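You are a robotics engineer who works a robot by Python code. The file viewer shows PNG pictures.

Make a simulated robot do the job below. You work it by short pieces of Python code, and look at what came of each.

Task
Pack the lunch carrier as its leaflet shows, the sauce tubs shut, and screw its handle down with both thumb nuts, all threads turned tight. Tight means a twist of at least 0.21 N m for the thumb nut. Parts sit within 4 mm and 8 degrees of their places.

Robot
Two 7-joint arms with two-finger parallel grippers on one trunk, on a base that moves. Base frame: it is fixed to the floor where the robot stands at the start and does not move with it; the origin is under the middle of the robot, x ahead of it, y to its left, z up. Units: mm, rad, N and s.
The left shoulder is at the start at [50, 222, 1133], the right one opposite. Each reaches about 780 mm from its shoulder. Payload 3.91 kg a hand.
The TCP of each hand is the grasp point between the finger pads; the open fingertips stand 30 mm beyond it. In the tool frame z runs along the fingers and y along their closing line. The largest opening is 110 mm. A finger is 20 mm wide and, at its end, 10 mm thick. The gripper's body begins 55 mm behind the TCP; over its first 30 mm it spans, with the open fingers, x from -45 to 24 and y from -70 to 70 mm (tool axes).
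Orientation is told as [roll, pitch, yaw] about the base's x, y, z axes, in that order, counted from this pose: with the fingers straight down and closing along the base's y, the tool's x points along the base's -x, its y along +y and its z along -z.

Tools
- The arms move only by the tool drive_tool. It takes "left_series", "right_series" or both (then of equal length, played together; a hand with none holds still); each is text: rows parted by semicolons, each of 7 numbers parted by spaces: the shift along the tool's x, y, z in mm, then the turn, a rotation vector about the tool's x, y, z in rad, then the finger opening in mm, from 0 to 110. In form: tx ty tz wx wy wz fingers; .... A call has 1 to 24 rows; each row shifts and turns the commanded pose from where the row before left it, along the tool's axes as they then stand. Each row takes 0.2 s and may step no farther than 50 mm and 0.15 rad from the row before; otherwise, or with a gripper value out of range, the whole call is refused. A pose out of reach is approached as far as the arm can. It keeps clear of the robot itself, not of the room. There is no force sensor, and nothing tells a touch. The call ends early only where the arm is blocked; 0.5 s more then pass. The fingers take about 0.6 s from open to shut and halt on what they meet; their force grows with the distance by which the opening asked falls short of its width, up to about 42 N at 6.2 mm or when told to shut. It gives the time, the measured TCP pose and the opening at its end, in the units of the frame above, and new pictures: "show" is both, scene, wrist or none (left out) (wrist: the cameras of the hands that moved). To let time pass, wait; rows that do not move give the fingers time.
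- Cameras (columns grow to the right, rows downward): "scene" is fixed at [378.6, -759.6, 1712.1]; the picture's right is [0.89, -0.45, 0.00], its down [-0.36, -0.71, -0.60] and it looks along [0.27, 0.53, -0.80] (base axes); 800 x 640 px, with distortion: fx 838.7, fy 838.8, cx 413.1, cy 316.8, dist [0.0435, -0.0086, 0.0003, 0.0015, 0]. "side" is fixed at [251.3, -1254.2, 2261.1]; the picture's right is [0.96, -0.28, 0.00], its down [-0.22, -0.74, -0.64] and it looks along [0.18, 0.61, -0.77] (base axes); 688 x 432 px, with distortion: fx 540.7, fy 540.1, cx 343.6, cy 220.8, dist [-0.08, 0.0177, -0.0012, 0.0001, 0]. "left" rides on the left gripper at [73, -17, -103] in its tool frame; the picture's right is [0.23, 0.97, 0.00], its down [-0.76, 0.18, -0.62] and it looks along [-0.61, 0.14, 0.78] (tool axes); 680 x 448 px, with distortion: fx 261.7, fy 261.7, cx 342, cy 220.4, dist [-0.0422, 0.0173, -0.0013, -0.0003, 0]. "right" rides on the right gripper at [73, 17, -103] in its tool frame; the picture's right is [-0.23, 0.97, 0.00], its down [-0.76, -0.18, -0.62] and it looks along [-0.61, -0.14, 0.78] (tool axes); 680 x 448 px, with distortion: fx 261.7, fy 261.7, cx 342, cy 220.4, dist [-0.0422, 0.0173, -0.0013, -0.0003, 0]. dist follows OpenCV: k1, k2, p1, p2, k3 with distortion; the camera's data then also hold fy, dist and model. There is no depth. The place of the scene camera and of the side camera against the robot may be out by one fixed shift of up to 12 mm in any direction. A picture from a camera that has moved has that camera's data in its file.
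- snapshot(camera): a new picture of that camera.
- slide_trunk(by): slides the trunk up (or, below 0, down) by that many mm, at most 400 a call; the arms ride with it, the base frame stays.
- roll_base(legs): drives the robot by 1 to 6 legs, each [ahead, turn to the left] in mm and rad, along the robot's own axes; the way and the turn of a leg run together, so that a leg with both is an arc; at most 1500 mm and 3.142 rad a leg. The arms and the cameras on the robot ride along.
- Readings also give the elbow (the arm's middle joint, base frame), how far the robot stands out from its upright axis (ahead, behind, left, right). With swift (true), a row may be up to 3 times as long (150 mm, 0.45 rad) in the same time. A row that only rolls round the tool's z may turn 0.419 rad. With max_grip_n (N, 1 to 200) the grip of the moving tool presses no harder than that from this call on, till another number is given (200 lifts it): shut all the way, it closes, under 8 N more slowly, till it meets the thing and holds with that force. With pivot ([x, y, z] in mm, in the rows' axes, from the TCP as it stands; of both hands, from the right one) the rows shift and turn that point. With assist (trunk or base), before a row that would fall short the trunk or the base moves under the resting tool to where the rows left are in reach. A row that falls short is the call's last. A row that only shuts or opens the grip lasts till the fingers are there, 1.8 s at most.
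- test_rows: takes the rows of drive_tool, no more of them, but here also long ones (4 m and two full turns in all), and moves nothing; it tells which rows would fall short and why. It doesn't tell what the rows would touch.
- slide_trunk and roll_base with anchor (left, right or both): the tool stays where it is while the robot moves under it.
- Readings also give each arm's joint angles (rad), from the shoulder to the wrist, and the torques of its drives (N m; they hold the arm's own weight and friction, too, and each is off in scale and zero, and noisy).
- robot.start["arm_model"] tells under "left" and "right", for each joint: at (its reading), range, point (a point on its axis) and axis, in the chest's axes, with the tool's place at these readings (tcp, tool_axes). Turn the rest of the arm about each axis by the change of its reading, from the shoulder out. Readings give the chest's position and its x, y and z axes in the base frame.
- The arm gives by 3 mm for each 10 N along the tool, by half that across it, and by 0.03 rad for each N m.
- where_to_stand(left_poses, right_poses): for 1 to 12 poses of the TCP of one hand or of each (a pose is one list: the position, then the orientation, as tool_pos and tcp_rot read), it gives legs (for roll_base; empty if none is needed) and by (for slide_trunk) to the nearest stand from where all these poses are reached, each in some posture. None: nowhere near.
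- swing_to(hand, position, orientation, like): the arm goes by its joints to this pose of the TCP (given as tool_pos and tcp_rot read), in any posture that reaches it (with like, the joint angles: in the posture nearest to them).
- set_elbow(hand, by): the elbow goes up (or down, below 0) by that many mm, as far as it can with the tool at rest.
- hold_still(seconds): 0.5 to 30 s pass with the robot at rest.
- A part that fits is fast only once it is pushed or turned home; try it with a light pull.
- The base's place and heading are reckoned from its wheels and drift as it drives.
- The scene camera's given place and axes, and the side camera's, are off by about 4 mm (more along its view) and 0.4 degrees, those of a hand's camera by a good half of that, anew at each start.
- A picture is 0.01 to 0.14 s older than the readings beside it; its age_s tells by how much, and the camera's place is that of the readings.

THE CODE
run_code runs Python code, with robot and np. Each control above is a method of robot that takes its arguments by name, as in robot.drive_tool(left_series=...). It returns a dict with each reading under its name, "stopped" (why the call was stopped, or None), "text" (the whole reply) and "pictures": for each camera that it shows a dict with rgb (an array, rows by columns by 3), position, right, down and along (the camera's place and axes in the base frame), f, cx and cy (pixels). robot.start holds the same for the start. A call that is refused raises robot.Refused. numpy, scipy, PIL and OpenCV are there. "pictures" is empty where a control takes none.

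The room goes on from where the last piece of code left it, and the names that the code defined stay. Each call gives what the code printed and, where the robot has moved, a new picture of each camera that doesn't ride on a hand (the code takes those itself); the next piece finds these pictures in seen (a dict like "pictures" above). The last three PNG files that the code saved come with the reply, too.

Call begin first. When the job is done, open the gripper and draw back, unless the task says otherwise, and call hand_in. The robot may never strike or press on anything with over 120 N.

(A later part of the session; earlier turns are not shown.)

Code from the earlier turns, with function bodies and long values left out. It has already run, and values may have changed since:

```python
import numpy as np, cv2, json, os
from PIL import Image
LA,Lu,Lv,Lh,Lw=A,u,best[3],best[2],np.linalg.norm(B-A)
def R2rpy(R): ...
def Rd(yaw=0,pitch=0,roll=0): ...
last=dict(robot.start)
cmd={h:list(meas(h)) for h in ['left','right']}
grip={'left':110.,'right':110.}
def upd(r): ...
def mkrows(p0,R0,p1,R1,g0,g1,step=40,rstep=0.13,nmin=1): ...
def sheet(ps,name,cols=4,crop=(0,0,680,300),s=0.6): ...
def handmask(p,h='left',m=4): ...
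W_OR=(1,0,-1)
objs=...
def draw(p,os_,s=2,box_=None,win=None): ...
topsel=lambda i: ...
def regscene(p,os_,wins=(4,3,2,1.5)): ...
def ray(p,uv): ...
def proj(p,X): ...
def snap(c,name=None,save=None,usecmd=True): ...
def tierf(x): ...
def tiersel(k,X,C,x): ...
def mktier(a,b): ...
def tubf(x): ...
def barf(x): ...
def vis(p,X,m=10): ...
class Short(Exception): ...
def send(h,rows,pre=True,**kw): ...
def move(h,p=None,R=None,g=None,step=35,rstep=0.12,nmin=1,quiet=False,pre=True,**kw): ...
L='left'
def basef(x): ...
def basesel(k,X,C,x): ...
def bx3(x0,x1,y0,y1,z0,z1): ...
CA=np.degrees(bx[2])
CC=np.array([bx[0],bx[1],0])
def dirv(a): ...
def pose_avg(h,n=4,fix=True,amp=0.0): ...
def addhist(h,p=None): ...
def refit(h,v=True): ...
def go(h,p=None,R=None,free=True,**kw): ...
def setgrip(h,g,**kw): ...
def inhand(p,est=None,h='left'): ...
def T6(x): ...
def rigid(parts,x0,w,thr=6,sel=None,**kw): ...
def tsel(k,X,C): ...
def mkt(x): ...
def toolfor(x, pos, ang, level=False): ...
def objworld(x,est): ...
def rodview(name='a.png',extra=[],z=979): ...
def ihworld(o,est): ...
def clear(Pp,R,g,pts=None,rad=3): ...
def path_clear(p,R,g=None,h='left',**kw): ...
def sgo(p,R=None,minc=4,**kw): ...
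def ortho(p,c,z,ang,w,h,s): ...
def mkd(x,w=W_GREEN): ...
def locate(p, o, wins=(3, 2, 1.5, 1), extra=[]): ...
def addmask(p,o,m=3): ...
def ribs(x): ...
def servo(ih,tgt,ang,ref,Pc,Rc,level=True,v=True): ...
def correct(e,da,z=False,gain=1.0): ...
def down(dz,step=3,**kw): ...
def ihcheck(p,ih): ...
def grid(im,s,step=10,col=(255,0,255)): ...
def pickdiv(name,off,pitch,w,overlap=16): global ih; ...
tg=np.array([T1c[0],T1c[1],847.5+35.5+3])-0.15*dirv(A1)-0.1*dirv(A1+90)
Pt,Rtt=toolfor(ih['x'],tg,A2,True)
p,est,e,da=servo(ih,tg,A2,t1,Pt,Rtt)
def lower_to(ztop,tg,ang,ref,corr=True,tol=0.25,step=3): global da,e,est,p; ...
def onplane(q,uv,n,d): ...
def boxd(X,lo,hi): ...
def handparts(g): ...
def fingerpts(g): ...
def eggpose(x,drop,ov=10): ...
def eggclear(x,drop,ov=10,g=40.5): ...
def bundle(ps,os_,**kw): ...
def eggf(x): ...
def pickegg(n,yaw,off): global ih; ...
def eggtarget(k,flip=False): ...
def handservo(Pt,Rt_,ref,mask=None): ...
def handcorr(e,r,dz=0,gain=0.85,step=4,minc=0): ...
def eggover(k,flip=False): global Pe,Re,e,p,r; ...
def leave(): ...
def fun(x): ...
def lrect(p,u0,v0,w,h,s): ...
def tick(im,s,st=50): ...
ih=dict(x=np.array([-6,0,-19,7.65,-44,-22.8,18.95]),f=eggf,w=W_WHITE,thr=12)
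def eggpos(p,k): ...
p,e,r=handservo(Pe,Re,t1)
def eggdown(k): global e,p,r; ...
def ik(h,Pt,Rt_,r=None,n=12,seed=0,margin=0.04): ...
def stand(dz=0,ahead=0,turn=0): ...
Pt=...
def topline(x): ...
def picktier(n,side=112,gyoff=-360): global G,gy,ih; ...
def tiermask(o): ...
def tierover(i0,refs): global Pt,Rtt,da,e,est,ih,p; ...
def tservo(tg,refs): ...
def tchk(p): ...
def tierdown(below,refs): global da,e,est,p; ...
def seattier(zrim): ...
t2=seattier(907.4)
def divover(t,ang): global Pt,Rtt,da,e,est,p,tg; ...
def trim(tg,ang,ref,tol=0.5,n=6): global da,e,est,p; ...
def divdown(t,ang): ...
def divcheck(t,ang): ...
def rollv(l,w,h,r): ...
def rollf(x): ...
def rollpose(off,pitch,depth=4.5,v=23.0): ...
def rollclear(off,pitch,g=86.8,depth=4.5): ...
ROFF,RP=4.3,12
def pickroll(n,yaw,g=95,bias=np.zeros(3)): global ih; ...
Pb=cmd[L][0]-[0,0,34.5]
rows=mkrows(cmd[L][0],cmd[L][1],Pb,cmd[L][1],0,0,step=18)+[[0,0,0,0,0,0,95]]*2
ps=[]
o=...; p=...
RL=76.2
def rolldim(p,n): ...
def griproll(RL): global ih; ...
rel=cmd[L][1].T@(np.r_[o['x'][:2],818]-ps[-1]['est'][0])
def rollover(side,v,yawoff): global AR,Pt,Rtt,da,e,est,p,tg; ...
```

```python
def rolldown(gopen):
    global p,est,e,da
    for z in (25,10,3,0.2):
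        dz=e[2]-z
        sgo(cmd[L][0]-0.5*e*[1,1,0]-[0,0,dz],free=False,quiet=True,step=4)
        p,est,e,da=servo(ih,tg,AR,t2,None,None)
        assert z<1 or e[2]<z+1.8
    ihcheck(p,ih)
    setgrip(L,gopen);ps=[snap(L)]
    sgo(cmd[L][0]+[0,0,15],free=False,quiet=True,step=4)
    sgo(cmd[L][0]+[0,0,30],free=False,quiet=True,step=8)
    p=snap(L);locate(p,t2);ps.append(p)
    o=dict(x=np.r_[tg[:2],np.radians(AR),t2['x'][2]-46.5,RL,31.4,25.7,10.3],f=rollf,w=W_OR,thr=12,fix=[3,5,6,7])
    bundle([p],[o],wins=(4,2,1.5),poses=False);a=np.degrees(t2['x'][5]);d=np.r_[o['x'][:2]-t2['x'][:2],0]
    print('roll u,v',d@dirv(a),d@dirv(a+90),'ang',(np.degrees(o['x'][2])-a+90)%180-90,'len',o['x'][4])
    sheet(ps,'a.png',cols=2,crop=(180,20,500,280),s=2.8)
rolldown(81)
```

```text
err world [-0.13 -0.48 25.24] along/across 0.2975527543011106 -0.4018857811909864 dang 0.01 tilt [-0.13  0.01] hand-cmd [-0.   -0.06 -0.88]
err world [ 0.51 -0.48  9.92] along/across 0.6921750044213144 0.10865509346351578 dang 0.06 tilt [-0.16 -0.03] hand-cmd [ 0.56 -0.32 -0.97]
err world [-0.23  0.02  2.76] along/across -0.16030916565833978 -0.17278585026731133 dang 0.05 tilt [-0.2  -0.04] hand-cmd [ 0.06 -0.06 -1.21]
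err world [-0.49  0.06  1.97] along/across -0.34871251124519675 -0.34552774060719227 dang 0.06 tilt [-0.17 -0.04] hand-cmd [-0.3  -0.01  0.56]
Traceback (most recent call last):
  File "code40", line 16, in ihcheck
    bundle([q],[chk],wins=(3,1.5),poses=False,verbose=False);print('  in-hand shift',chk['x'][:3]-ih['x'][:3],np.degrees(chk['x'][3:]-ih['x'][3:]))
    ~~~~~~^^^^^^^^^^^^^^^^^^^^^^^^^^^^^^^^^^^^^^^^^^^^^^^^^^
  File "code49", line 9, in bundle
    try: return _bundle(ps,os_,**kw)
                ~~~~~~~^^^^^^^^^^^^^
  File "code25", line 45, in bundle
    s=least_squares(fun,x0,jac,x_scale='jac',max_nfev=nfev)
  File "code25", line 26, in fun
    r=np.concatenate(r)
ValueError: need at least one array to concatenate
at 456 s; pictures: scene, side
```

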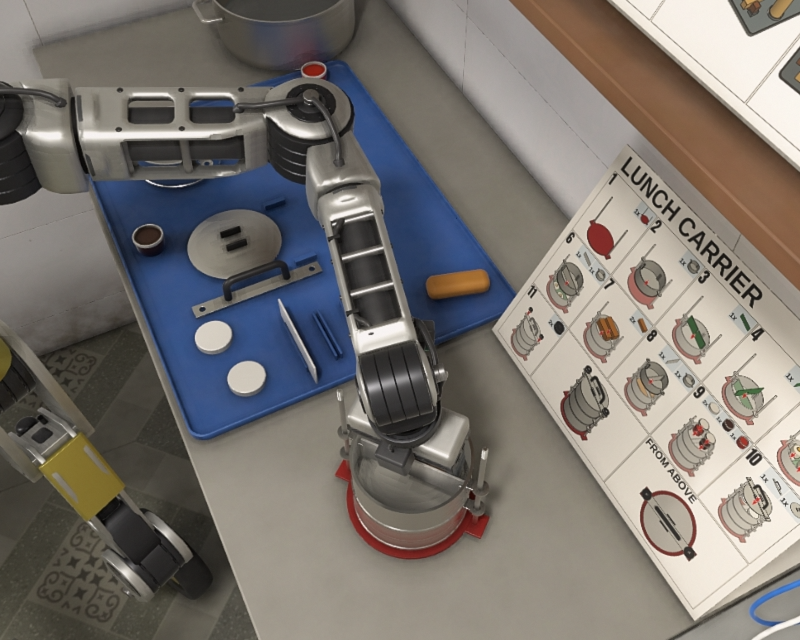

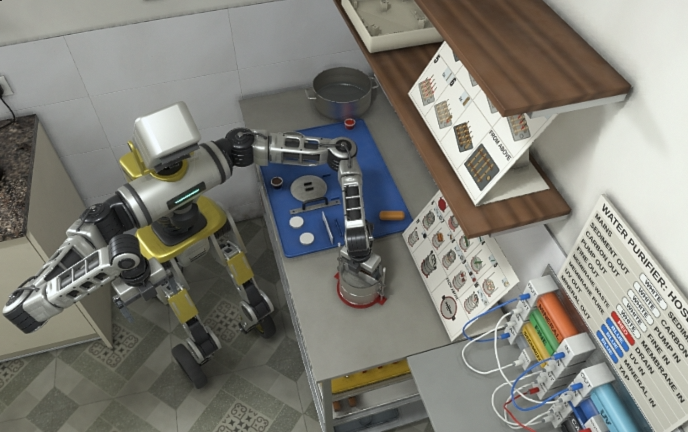

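```python
def rollrelease(gopen):
    global p
    ps=[snap(L)]
    down(-1.0)
    setgrip(L,gopen,max_grip_n=2.5);ps.append(snap(L))
    sgo(cmd[L][0]+[0,0,15],free=False,quiet=True,step=4)
    sgo(cmd[L][0]+[0,0,30],free=False,quiet=True,step=8)
    p=snap(L);locate(p,t2);ps.append(p)
    sheet(ps,'a.png',cols=3,crop=(190,40,490,280),s=2.2)
    o=dict(x=np.r_[tg[:2],np.radians(AR),t2['x'][2]-46.5,RL,31.4,25.7,10.3],f=rollf,w=W_OR,thr=4,fix=[3,5,6,7])
    bundle([p],[o],wins=(4,2,1.5),poses=False);a=np.degrees(t2['x'][5]);d=np.r_[o['x'][:2]-t2['x'][:2],0]
    print('roll u,v',d@dirv(a),d@dirv(a+90),'ang',(np.degrees(o['x'][2])-a+90)%180-90,'len',o['x'][4])
rollrelease(81.5)
```

```text
gap 82.0 
n 60 median |r| 0.31 inl 0.72
roll u,v 0.39955208824847016 20.070590239557458 ang 0.09523699027924692 len 79.0715179665951
at 460 s; pictures: scene, side, a.png
```

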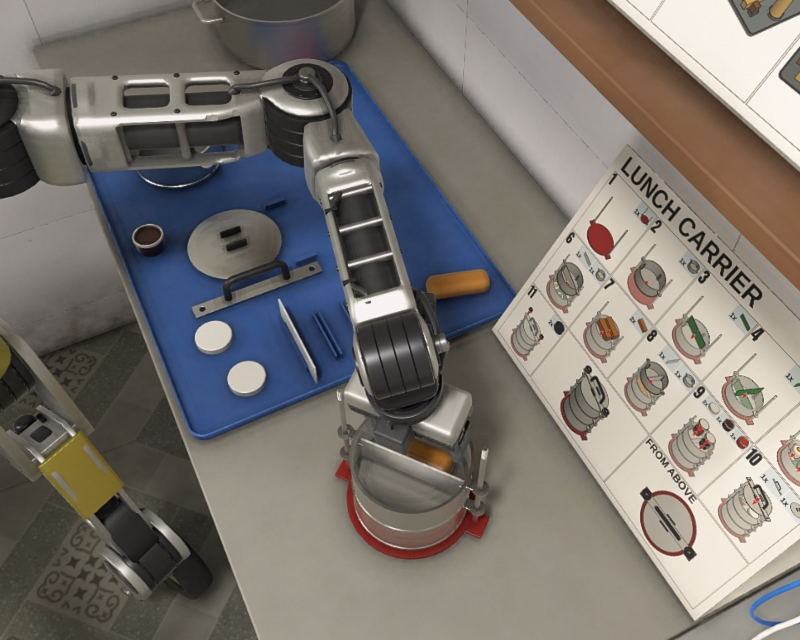

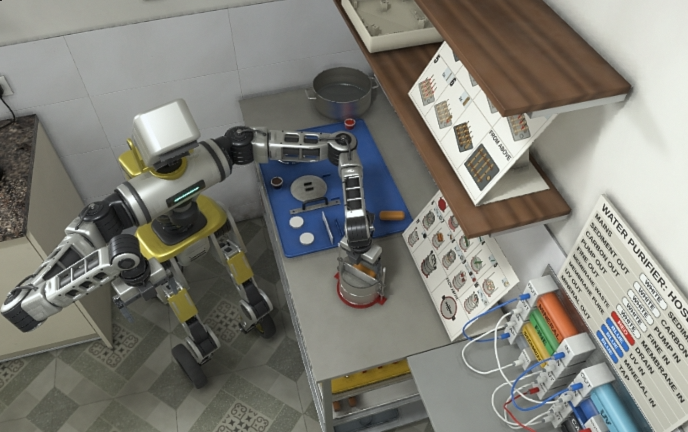

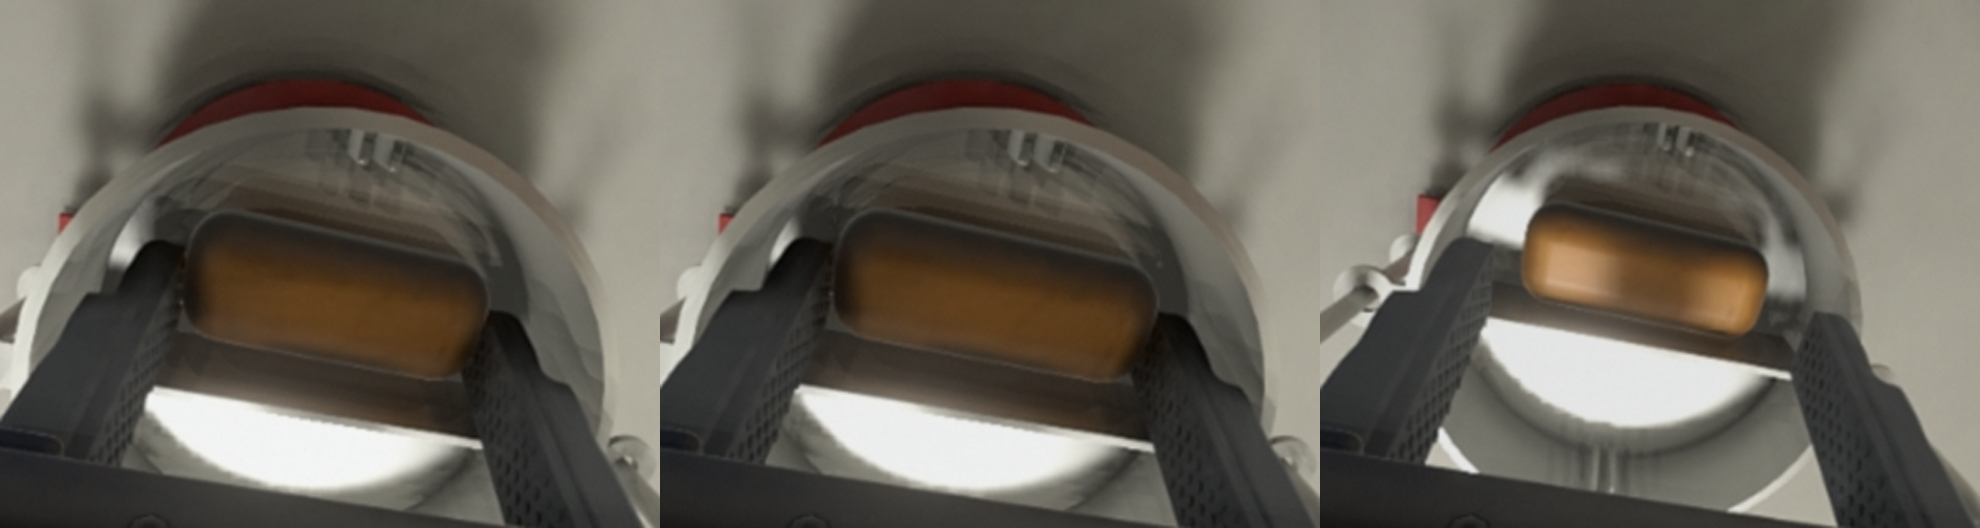

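```python
def rollmeasure(sides,lens,yaws):
    vs=[]
    sgo(CC+[0,0,975],quiet=True,g=70)
    for yaw in yaws:
        sgo(CC+[0,0,965],Rd(yaw),quiet=True);vs.append(snap(L));locate(vs[-1],t2)
    a=np.degrees(t2['x'][5]);os_=[]
    for s,l in zip(sides,lens):
        o=dict(x=np.r_[t2['x'][:2]+23.3*s*dirv(a+90)[:2],np.radians(a),t2['x'][2]-46.3,l,31.4,25.7,10.3],f=rollf,w=W_OR,thr=8,fix=[3,5,6,7],sel=lambda k,X,C,x:X[:,2]>x[3]+14)
        bundle(vs,[o],wins=(3,2,1.5),poses=False);d=np.r_[o['x'][:2]-t2['x'][:2],0];os_.append(o)
        print('roll u,v',d@dirv(a),d@dirv(a+90),'ang',(np.degrees(o['x'][2])-a+90)%180-90,'len',o['x'][4])
    d_=dict(x=np.r_[t2['x'][:2],t2['x'][2]-10.6,0,0,np.radians(a)],f=topline)
    sheet([draw(p,os_+[d_],s=3,box_=(215,20,485,260)) for p in vs],'a.png',cols=2,s=1)
rollmeasure([1],[76.2],[CA-160,CA-20])
sgo(CC+[0,0,1025],g=94,quiet=True)
o=objs['r2'];o['x'][3:]=[805,85.15,31.3,25.9,10.3];o['fix']=[3,4,5,6,7]
yaw=np.degrees(o['x'][2])-90;R=Rd(yaw,RP);PG=np.r_[o['x'][:2],818]-R@np.array([ROFF-0.8,0,25.5])
leafpts=np.array([LA+Lv*h+Lu*u for h in np.arange(0,302,5.) for u in (0,20,60)])
print(clear(PG,R,94,leafpts,3))
go(L,[700,-150,1000],R,quiet=True)
go(L,PG+[0,0,60],R,quiet=True)
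go(L,PG+[0,0,25],R,quiet=True)
p=snap(L);old=o['x'].copy();bundle([p],[o],wins=(4,2,1.5),poses=False);sh=(o['x']-old)[:3];print('shift',sh[:2],np.degrees(sh[2]))
tip=dict(x=[0],f=lambda x:[bx3(-10,10,s*47,s*57,30,30)[::2]@R.T+PG for s in(1,-1)])
Image.fromarray(draw(p,[o,tip],s=4,box_=(170,40,520,280))).save('b.png')
```

```text
n 62 median |r| 0.317 inl 0.61
roll u,v 0.14457395581233992 20.77369248162863 ang 0.8264140164841933 len 81.03154149430891
('body', np.float64(12.9))
n 132 median |r| 0.154 inl 0.97
shift [-0.26 -0.32] -0.11144824592424095
at 473 s; pictures: scene, side, a.png, b.png
```

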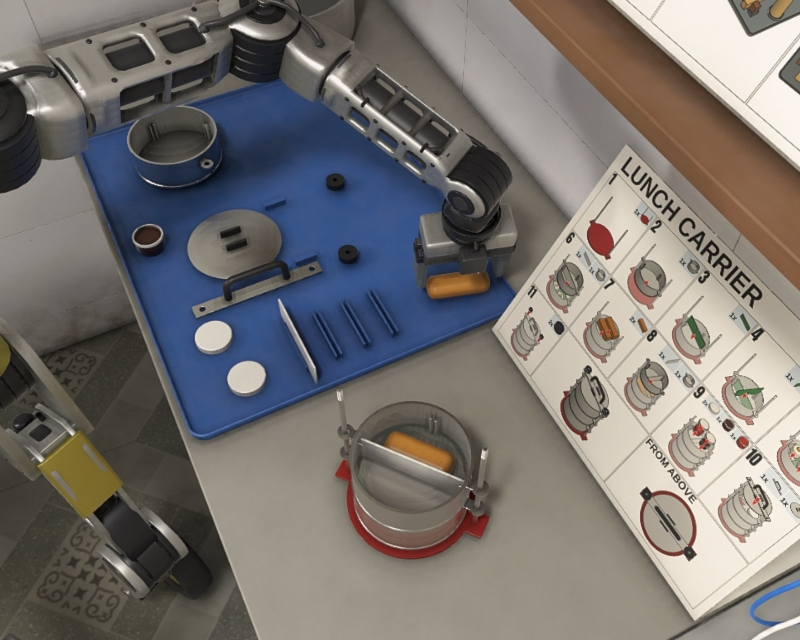

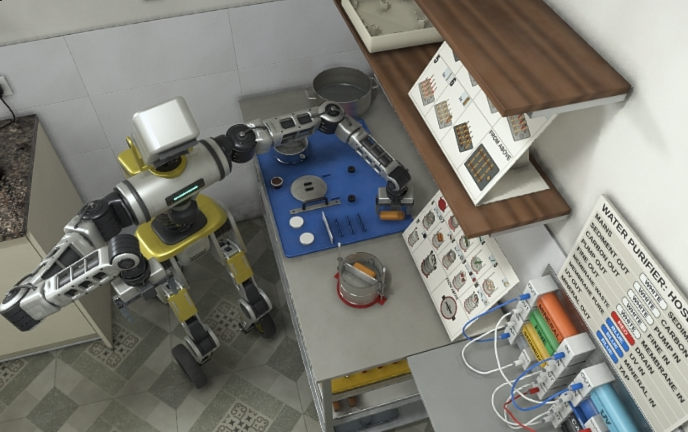

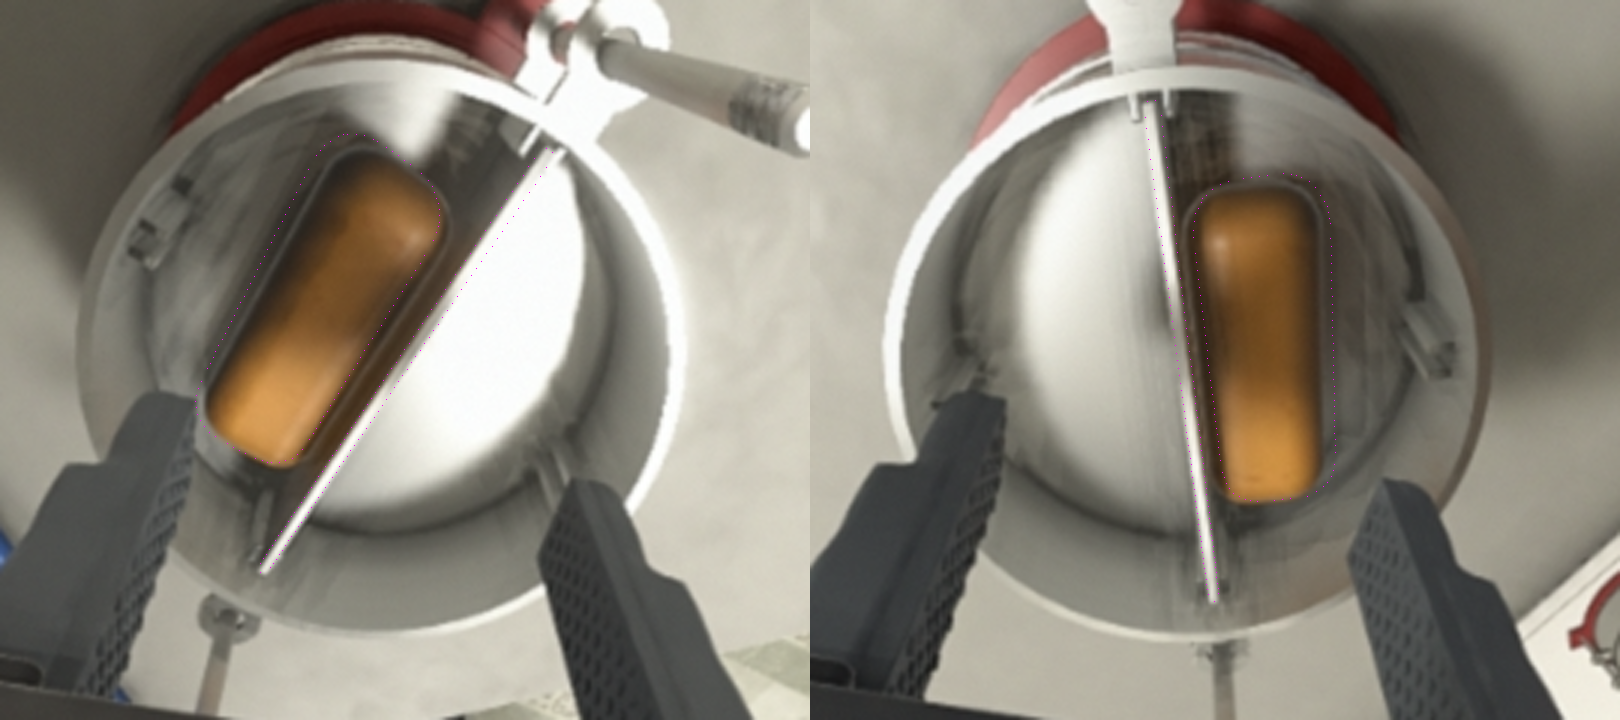

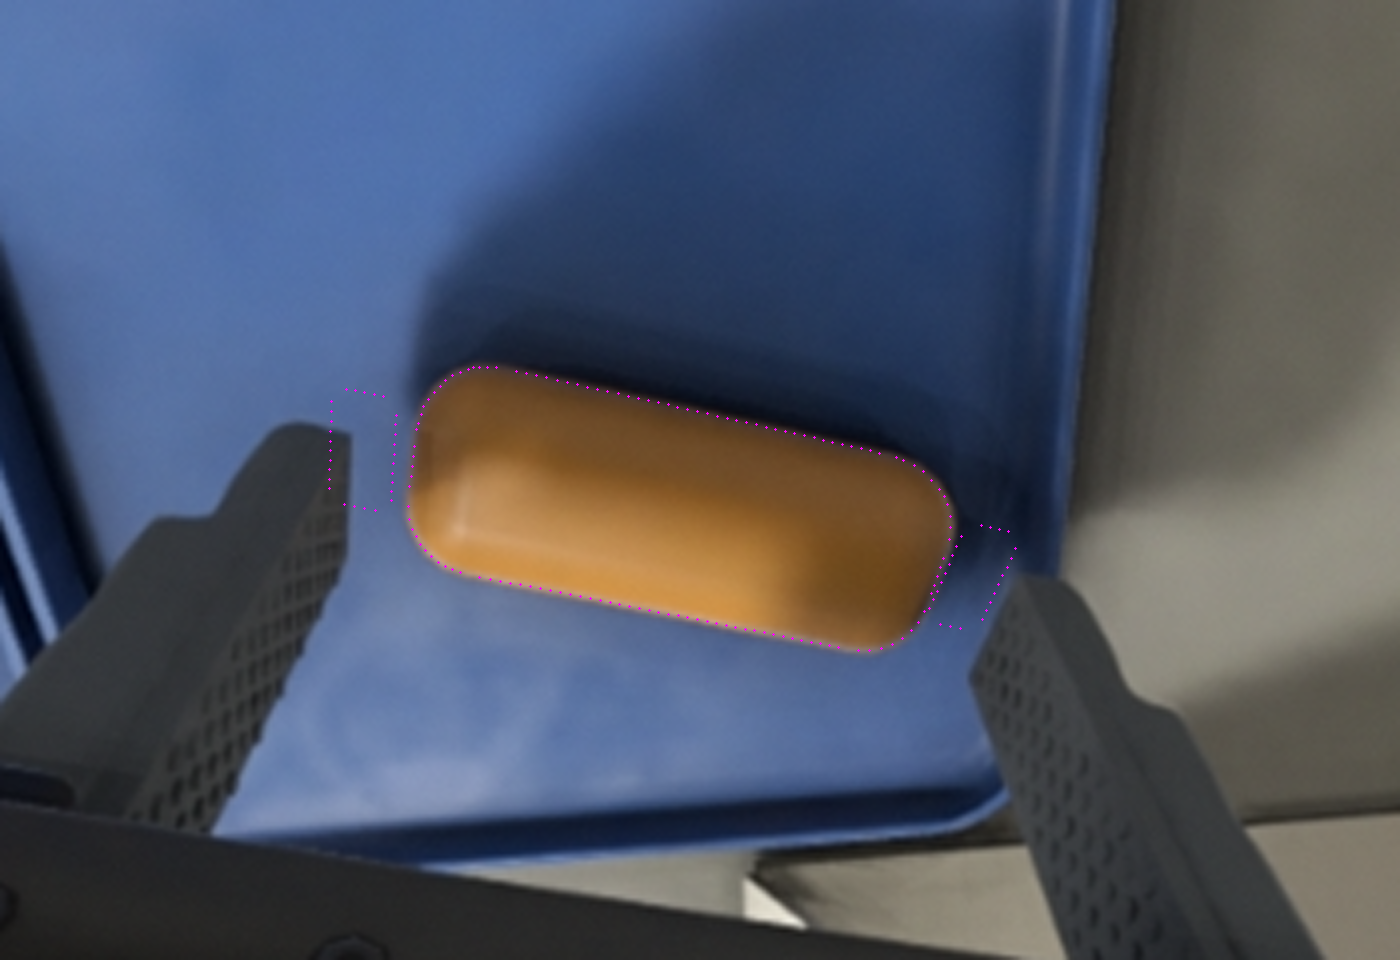

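```python
import inspect
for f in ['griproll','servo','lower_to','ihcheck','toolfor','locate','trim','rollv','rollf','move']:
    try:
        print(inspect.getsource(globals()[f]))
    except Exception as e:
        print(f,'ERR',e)
print(o['x'], R2rpy(R), ROFF,RP,RL, p['est'][0], cmd[L][0])
```

```text
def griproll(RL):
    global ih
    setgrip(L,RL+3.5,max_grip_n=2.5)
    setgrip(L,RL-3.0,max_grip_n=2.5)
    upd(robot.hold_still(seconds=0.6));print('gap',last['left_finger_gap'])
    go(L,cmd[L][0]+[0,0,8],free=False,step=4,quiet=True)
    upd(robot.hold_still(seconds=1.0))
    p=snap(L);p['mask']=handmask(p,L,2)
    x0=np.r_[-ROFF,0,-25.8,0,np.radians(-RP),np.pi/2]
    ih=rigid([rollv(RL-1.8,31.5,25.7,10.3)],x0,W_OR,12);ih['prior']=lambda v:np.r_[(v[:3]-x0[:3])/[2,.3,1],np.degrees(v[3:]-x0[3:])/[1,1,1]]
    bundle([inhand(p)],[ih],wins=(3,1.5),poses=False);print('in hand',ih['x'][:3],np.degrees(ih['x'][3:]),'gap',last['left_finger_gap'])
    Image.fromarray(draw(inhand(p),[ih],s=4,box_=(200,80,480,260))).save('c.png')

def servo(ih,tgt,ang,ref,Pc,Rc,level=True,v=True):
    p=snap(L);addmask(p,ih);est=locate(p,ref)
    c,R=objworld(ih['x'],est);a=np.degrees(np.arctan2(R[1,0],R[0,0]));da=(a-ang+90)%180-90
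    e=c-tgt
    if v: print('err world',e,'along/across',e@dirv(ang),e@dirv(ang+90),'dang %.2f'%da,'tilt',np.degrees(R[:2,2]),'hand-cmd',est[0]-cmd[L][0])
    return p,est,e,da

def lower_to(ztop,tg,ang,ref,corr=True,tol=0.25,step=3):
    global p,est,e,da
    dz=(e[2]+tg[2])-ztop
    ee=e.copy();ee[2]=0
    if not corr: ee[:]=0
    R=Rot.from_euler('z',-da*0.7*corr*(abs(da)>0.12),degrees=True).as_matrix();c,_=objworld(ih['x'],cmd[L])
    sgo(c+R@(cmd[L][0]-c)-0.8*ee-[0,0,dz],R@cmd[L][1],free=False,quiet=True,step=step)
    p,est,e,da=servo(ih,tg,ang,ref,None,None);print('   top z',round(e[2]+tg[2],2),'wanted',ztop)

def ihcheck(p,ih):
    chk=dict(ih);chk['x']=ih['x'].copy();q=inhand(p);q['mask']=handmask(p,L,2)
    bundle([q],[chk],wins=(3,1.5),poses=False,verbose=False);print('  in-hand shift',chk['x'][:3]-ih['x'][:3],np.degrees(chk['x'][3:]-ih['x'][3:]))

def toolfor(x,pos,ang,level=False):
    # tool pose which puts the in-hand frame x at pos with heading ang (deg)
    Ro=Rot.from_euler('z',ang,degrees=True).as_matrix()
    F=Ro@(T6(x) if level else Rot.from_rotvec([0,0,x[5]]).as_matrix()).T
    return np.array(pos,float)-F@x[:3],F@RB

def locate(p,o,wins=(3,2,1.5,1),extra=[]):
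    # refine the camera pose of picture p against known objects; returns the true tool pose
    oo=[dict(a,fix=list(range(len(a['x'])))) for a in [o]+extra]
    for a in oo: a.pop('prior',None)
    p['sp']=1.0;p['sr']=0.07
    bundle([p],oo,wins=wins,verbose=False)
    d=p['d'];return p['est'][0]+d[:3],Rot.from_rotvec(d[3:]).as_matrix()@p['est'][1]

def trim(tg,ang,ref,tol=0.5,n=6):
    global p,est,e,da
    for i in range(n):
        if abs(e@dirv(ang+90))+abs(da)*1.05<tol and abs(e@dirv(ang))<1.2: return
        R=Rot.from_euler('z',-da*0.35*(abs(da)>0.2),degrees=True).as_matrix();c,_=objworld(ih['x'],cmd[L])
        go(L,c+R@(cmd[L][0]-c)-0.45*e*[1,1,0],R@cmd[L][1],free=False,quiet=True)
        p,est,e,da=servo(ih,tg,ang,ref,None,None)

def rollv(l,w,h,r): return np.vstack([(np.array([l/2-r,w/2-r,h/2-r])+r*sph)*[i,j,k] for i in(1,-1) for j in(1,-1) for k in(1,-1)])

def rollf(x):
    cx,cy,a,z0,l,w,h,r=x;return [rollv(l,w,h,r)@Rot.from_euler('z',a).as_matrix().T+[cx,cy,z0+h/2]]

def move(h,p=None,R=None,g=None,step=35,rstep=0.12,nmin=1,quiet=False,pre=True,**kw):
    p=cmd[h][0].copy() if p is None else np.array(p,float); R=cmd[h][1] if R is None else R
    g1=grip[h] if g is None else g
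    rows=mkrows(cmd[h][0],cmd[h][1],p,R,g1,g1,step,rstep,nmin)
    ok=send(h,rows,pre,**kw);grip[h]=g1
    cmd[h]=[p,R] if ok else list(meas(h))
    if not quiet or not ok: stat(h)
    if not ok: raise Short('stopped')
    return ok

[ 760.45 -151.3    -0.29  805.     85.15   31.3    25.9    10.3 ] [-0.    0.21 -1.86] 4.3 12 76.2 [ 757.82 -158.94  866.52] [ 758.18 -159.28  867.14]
at 473 s; pictures: none, as the robot has not moved
```

```python
PG2=PG+np.r_[sh[:2],0]+(cmd[L][0]-p['est'][0])
print(PG2)
go(L,PG2+[0,0,10],R,free=False,step=4,quiet=True)
ps=[snap(L)]
go(L,PG2,R,free=False,step=3,quiet=True)
ps.append(snap(L));print(ps[-1]['est'][0]-cmd[L][0],last['stopped'])
sheet(ps,'a.png',cols=2,crop=(170,40,510,300),s=2.6)
```

```text
[ 758.29 -159.99  842.84]
[ 0.06 -0.56 -0.39] None
at 475 s; pictures: scene, side, a.png
```

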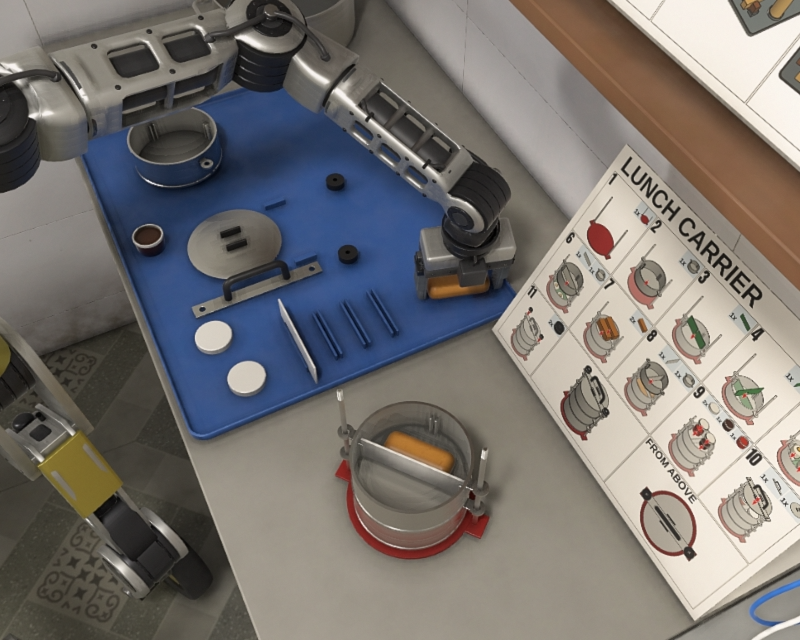

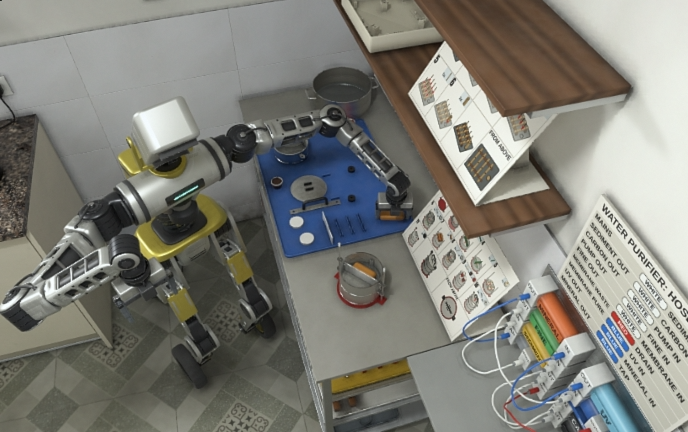

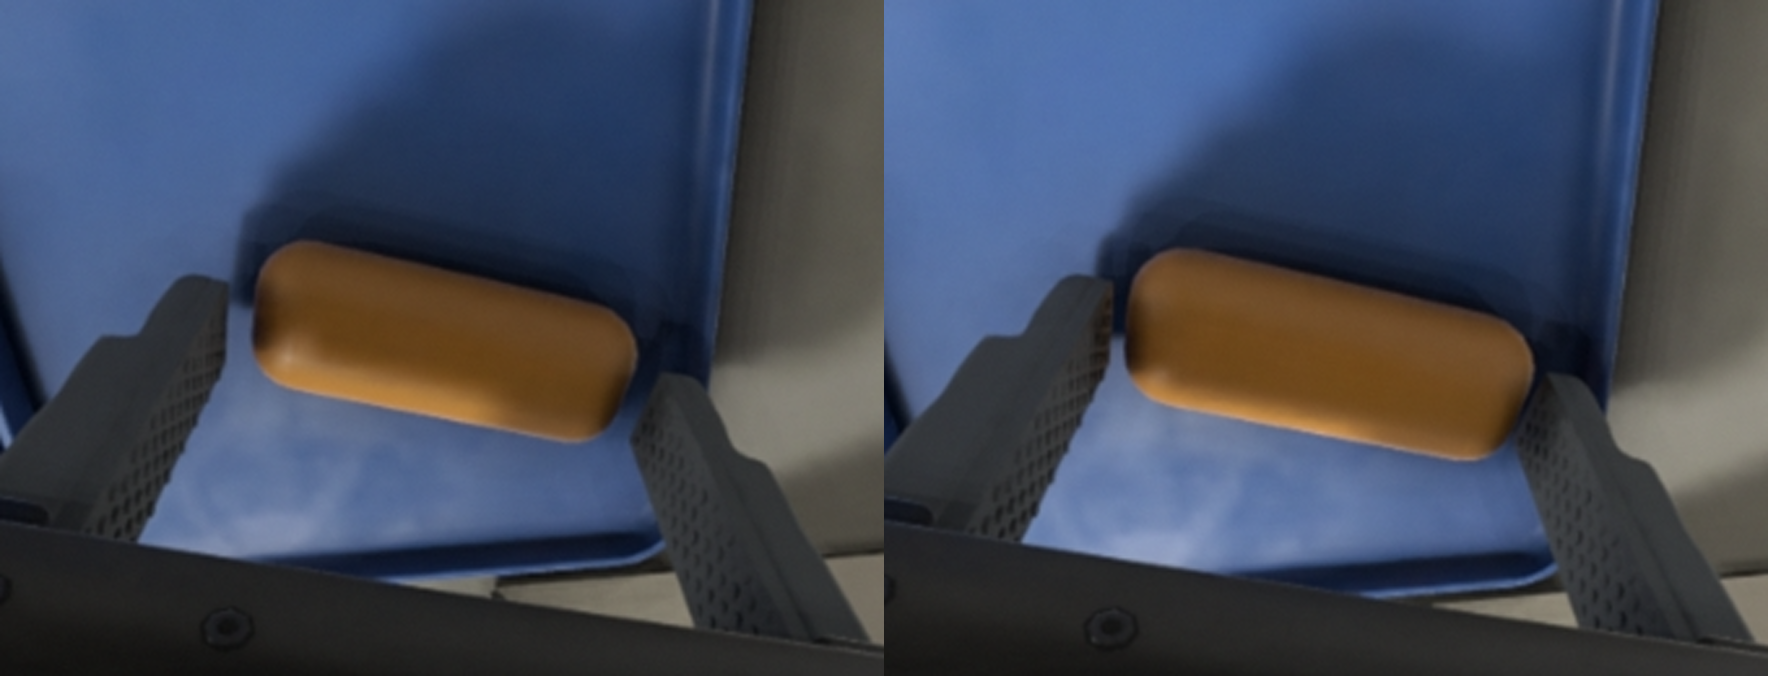

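```python
RL=85.15
griproll(RL)
```

```text
gap 89.7 
gap 81.0 
gap 85.1
n 113 median |r| 0.1 inl 0.9
in hand [ -3.84   0.04 -26.24] [  0.01 -11.85  89.99] gap 82.0
at 479 s; pictures: scene, side, c.png
```

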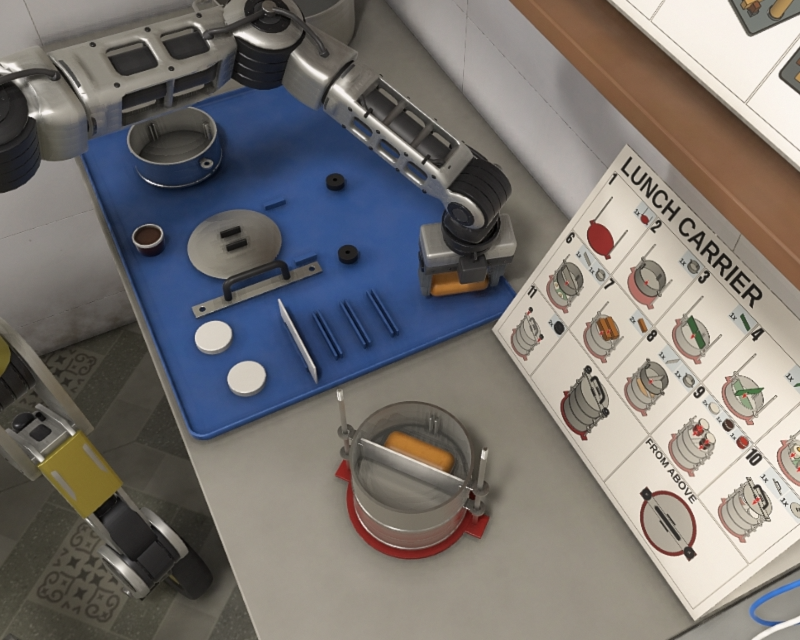

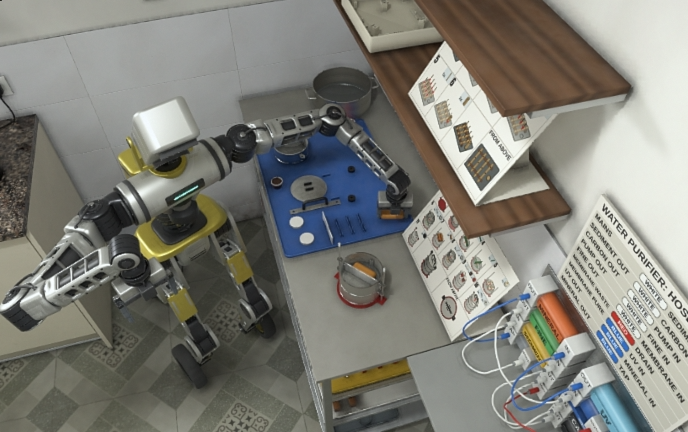

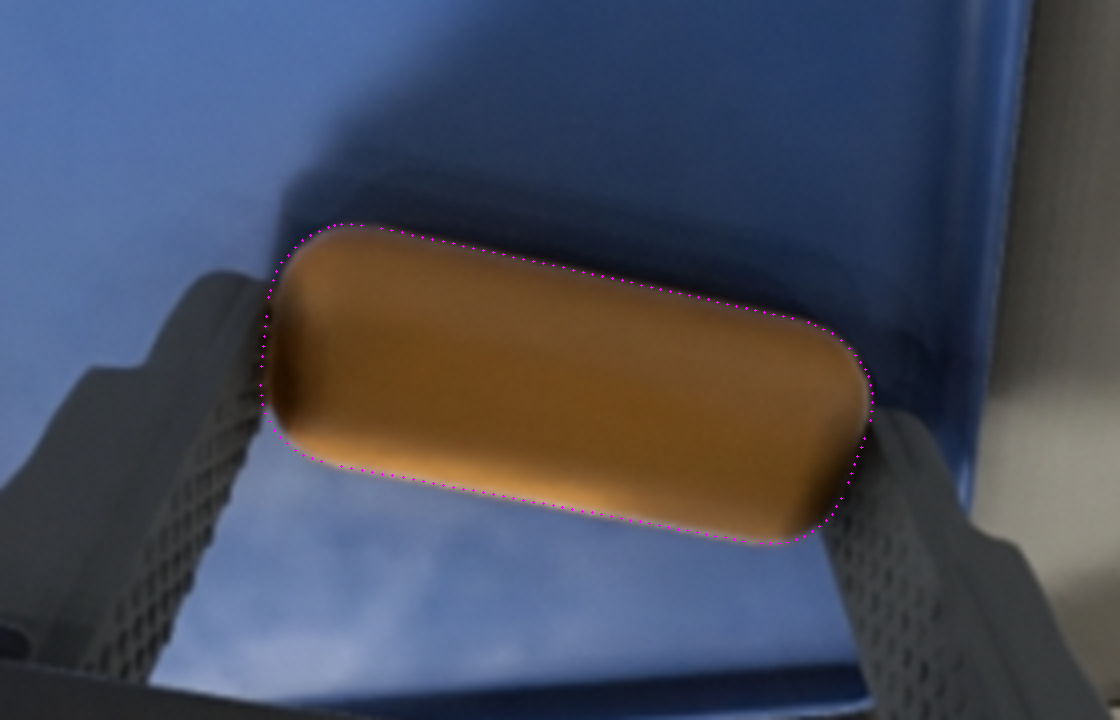

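```python
_ihcheck=ihcheck
def ihcheck(p,ih):
    try: _ihcheck(p,ih)
    except Exception as ex: print('  ihcheck failed',type(ex).__name__)
rollover(-1,22.7,90)
print(last['left_finger_gap'])
```

```text
[ 554.87 -401.31  897.97] [-0.01 11.85 38.07] ('s-1', np.float64(15.1))
  in-hand shift [ 0.15  0.05 -0.16] [ 0.11 -0.07  0.08]
err world [-0.51 -0.25 58.86] along/across 0.11696798984370825 0.5613349469005362 dang 0.07 tilt [0.11 0.04] hand-cmd [-0.47 -0.23 -1.15]
  in-hand shift [ 0.37  0.01 -0.84] [-0.21 -0.07  0.1 ]
err world [-0.49 -0.21 41.3 ] along/across 0.13919825051075338 0.5108321065477738 dang -0.01 tilt [0.19 0.02] hand-cmd [-0.82 -0.4  -1.86]
   top z 914.38 wanted 915.0793206702741
82.0
at 491 s; pictures: scene, side, a.png
```

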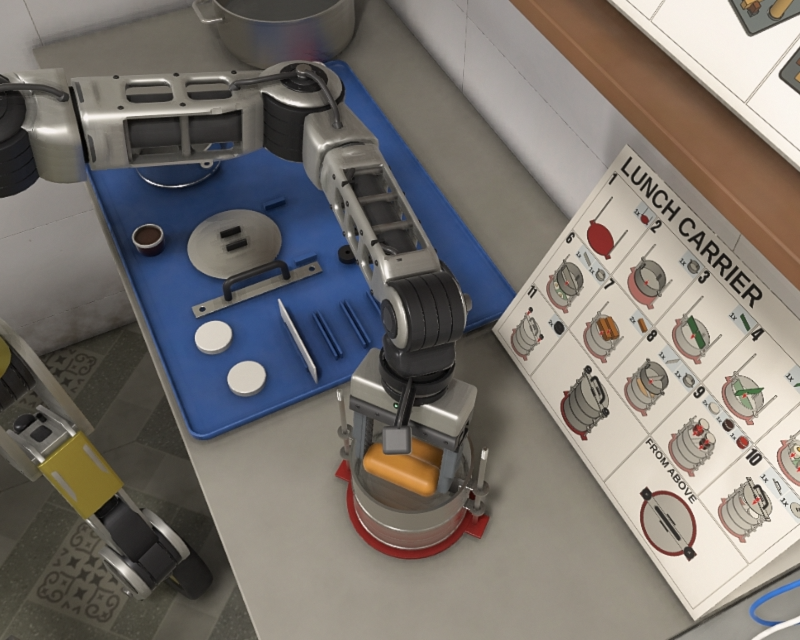

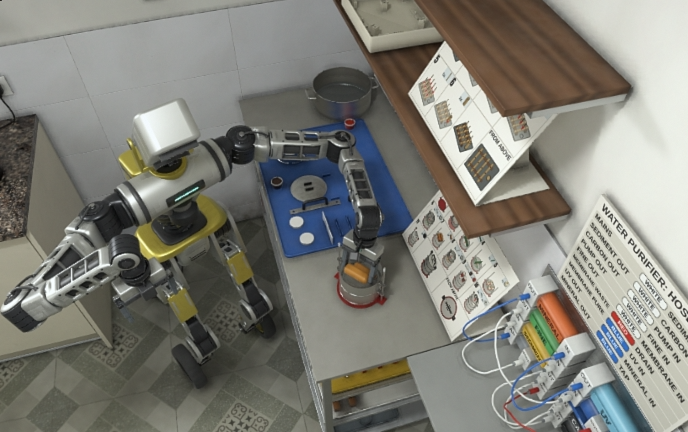

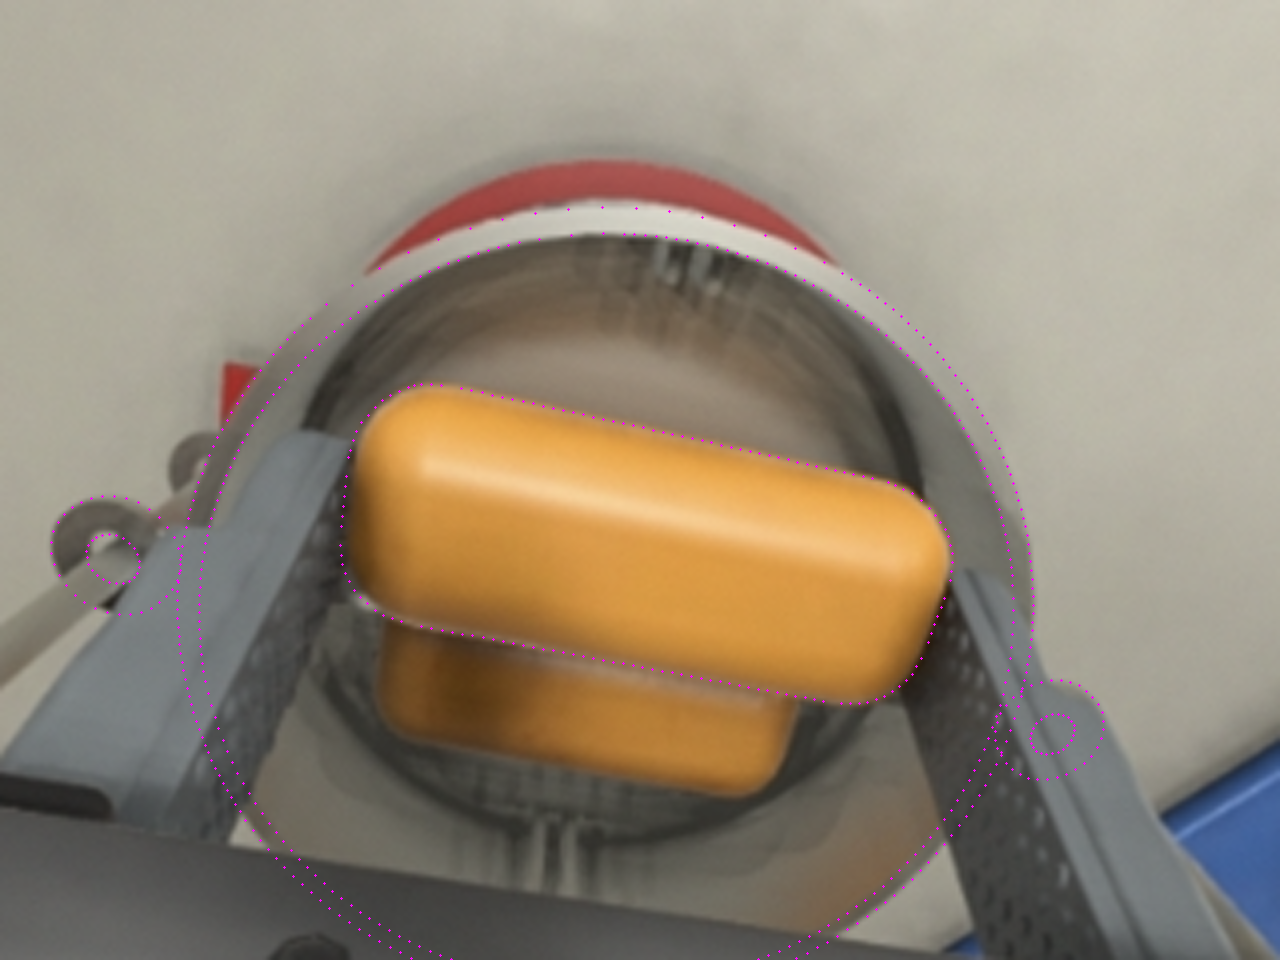

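```python
for z in (25,12,5,2.2):
    dz=e[2]-z
    sgo(cmd[L][0]-0.5*e*[1,1,0]-[0,0,dz],free=False,quiet=True,step=4)
    p,est,e,da=servo(ih,tg,AR,t2,None,None);ihcheck(p,ih)
    assert e[2]<z+1.8
Image.fromarray(draw(p,[t2,ihworld(ih,est)],s=4,box_=(180,20,500,280))).save('a.png')
```

```text
err world [-0.02 -0.61 25.77] along/across -0.47166288402544987 0.3930839684529119 dang -0.02 tilt [0.14 0.03] hand-cmd [-0.61 -0.91 -1.09]
  in-hand shift [ 1.24  0.19 -2.03] [ 0.41 -0.44  0.36]
err world [-0.2   0.53 11.65] along/across 0.5380341271205986 -0.1667281435889961 dang 0.02 tilt [0.17 0.09] hand-cmd [-0.79 -0.05 -1.46]
  in-hand shift [-0.49 -0.09 -0.43] [-0.06 -0.08 -0.48]
err world [-0.71 -0.17  5.22] along/across 0.3055008617455561 0.6586619633898283 dang -0.02 tilt [0.11 0.  ] hand-cmd [-1.42 -0.52 -1.22]
  in-hand shift [-0.66 -0.12 -0.38] [-0.14 -0.1  -0.35]
err world [ 0.05 -1.03  2.73] along/across -0.8372349413353205 0.5963290305257012 dang 0.03 tilt [ 0.15 -0.  ] hand-cmd [-1.01 -1.46 -0.7 ]
  in-hand shift [-0.9  -0.11 -0.17] [-0.1  -0.11 -0.21]
at 496 s; pictures: scene, side, a.png
```

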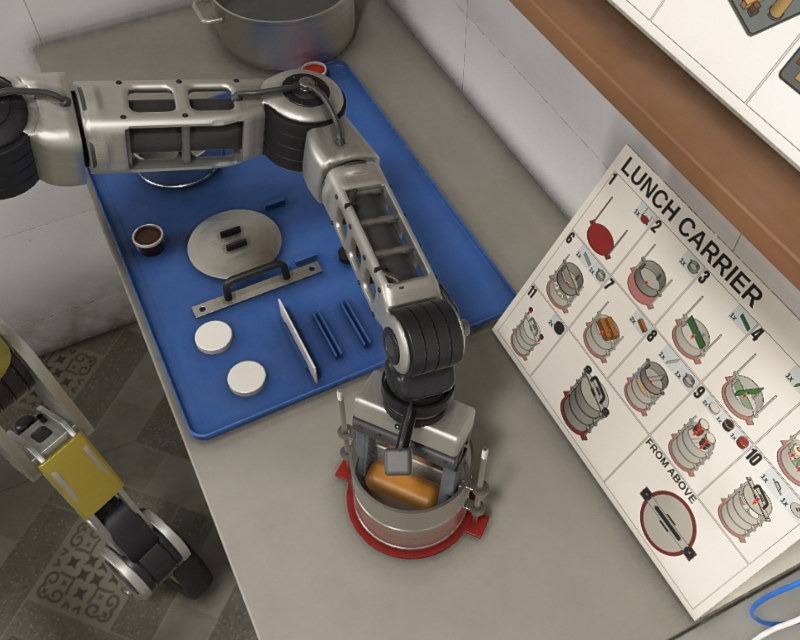

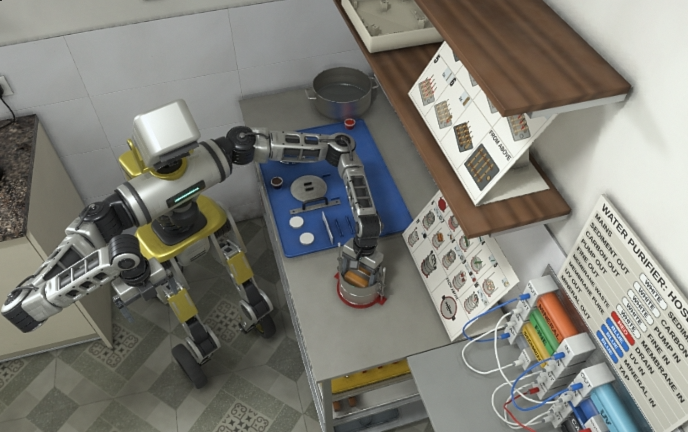

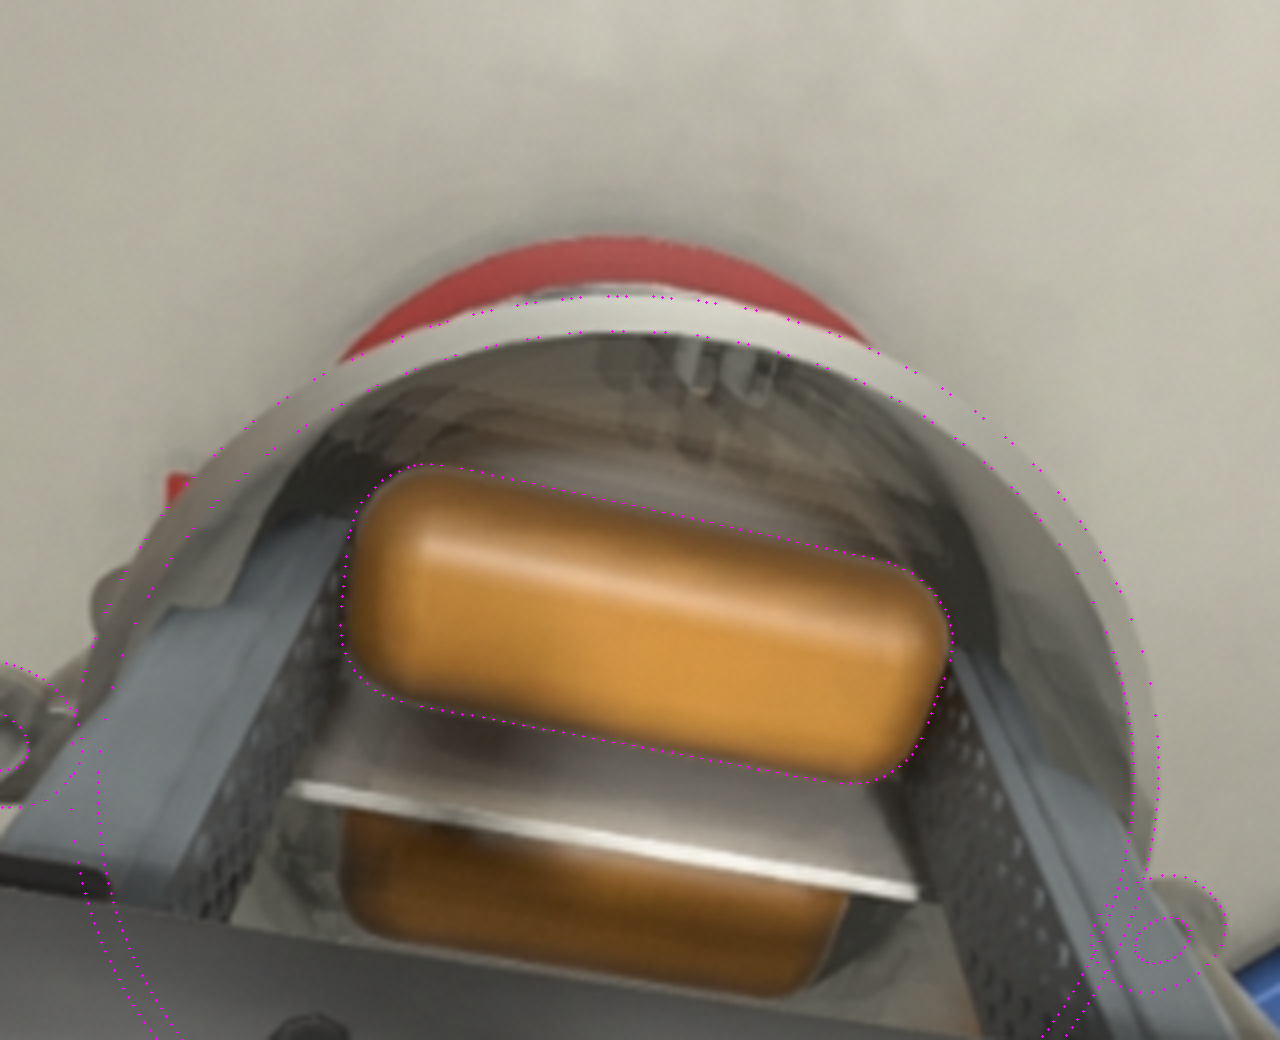

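```python
sgo(cmd[L][0]-0.4*e*[1,1,0]-[0,0,2.2],free=False,quiet=True,step=3)
p,est,e,da=servo(ih,tg,AR,t2,None,None);ihcheck(p,ih)
ps=[p]
setgrip(L,87.8,max_grip_n=2.5);upd(robot.hold_still(seconds=0.5));ps.append(snap(L));print(last['left_finger_gap'])
sgo(cmd[L][0]+[0,0,6],free=False,quiet=True,step=3);ps.append(snap(L))
sheet(ps,'a.png',cols=3,crop=(190,40,490,280),s=2.2)
```

```text
err world [0.43 0.11 1.19] along/across -0.18242879256345212 -0.4048469951359337 dang 0.03 tilt [ 0.17 -0.01] hand-cmd [-0.6  -0.74 -0.04]
  in-hand shift [-1.05 -0.07 -0.11] [-0.   -0.13 -0.25]
gap 86.4 
86.4
at 498 s; pictures: scene, side, a.png
```

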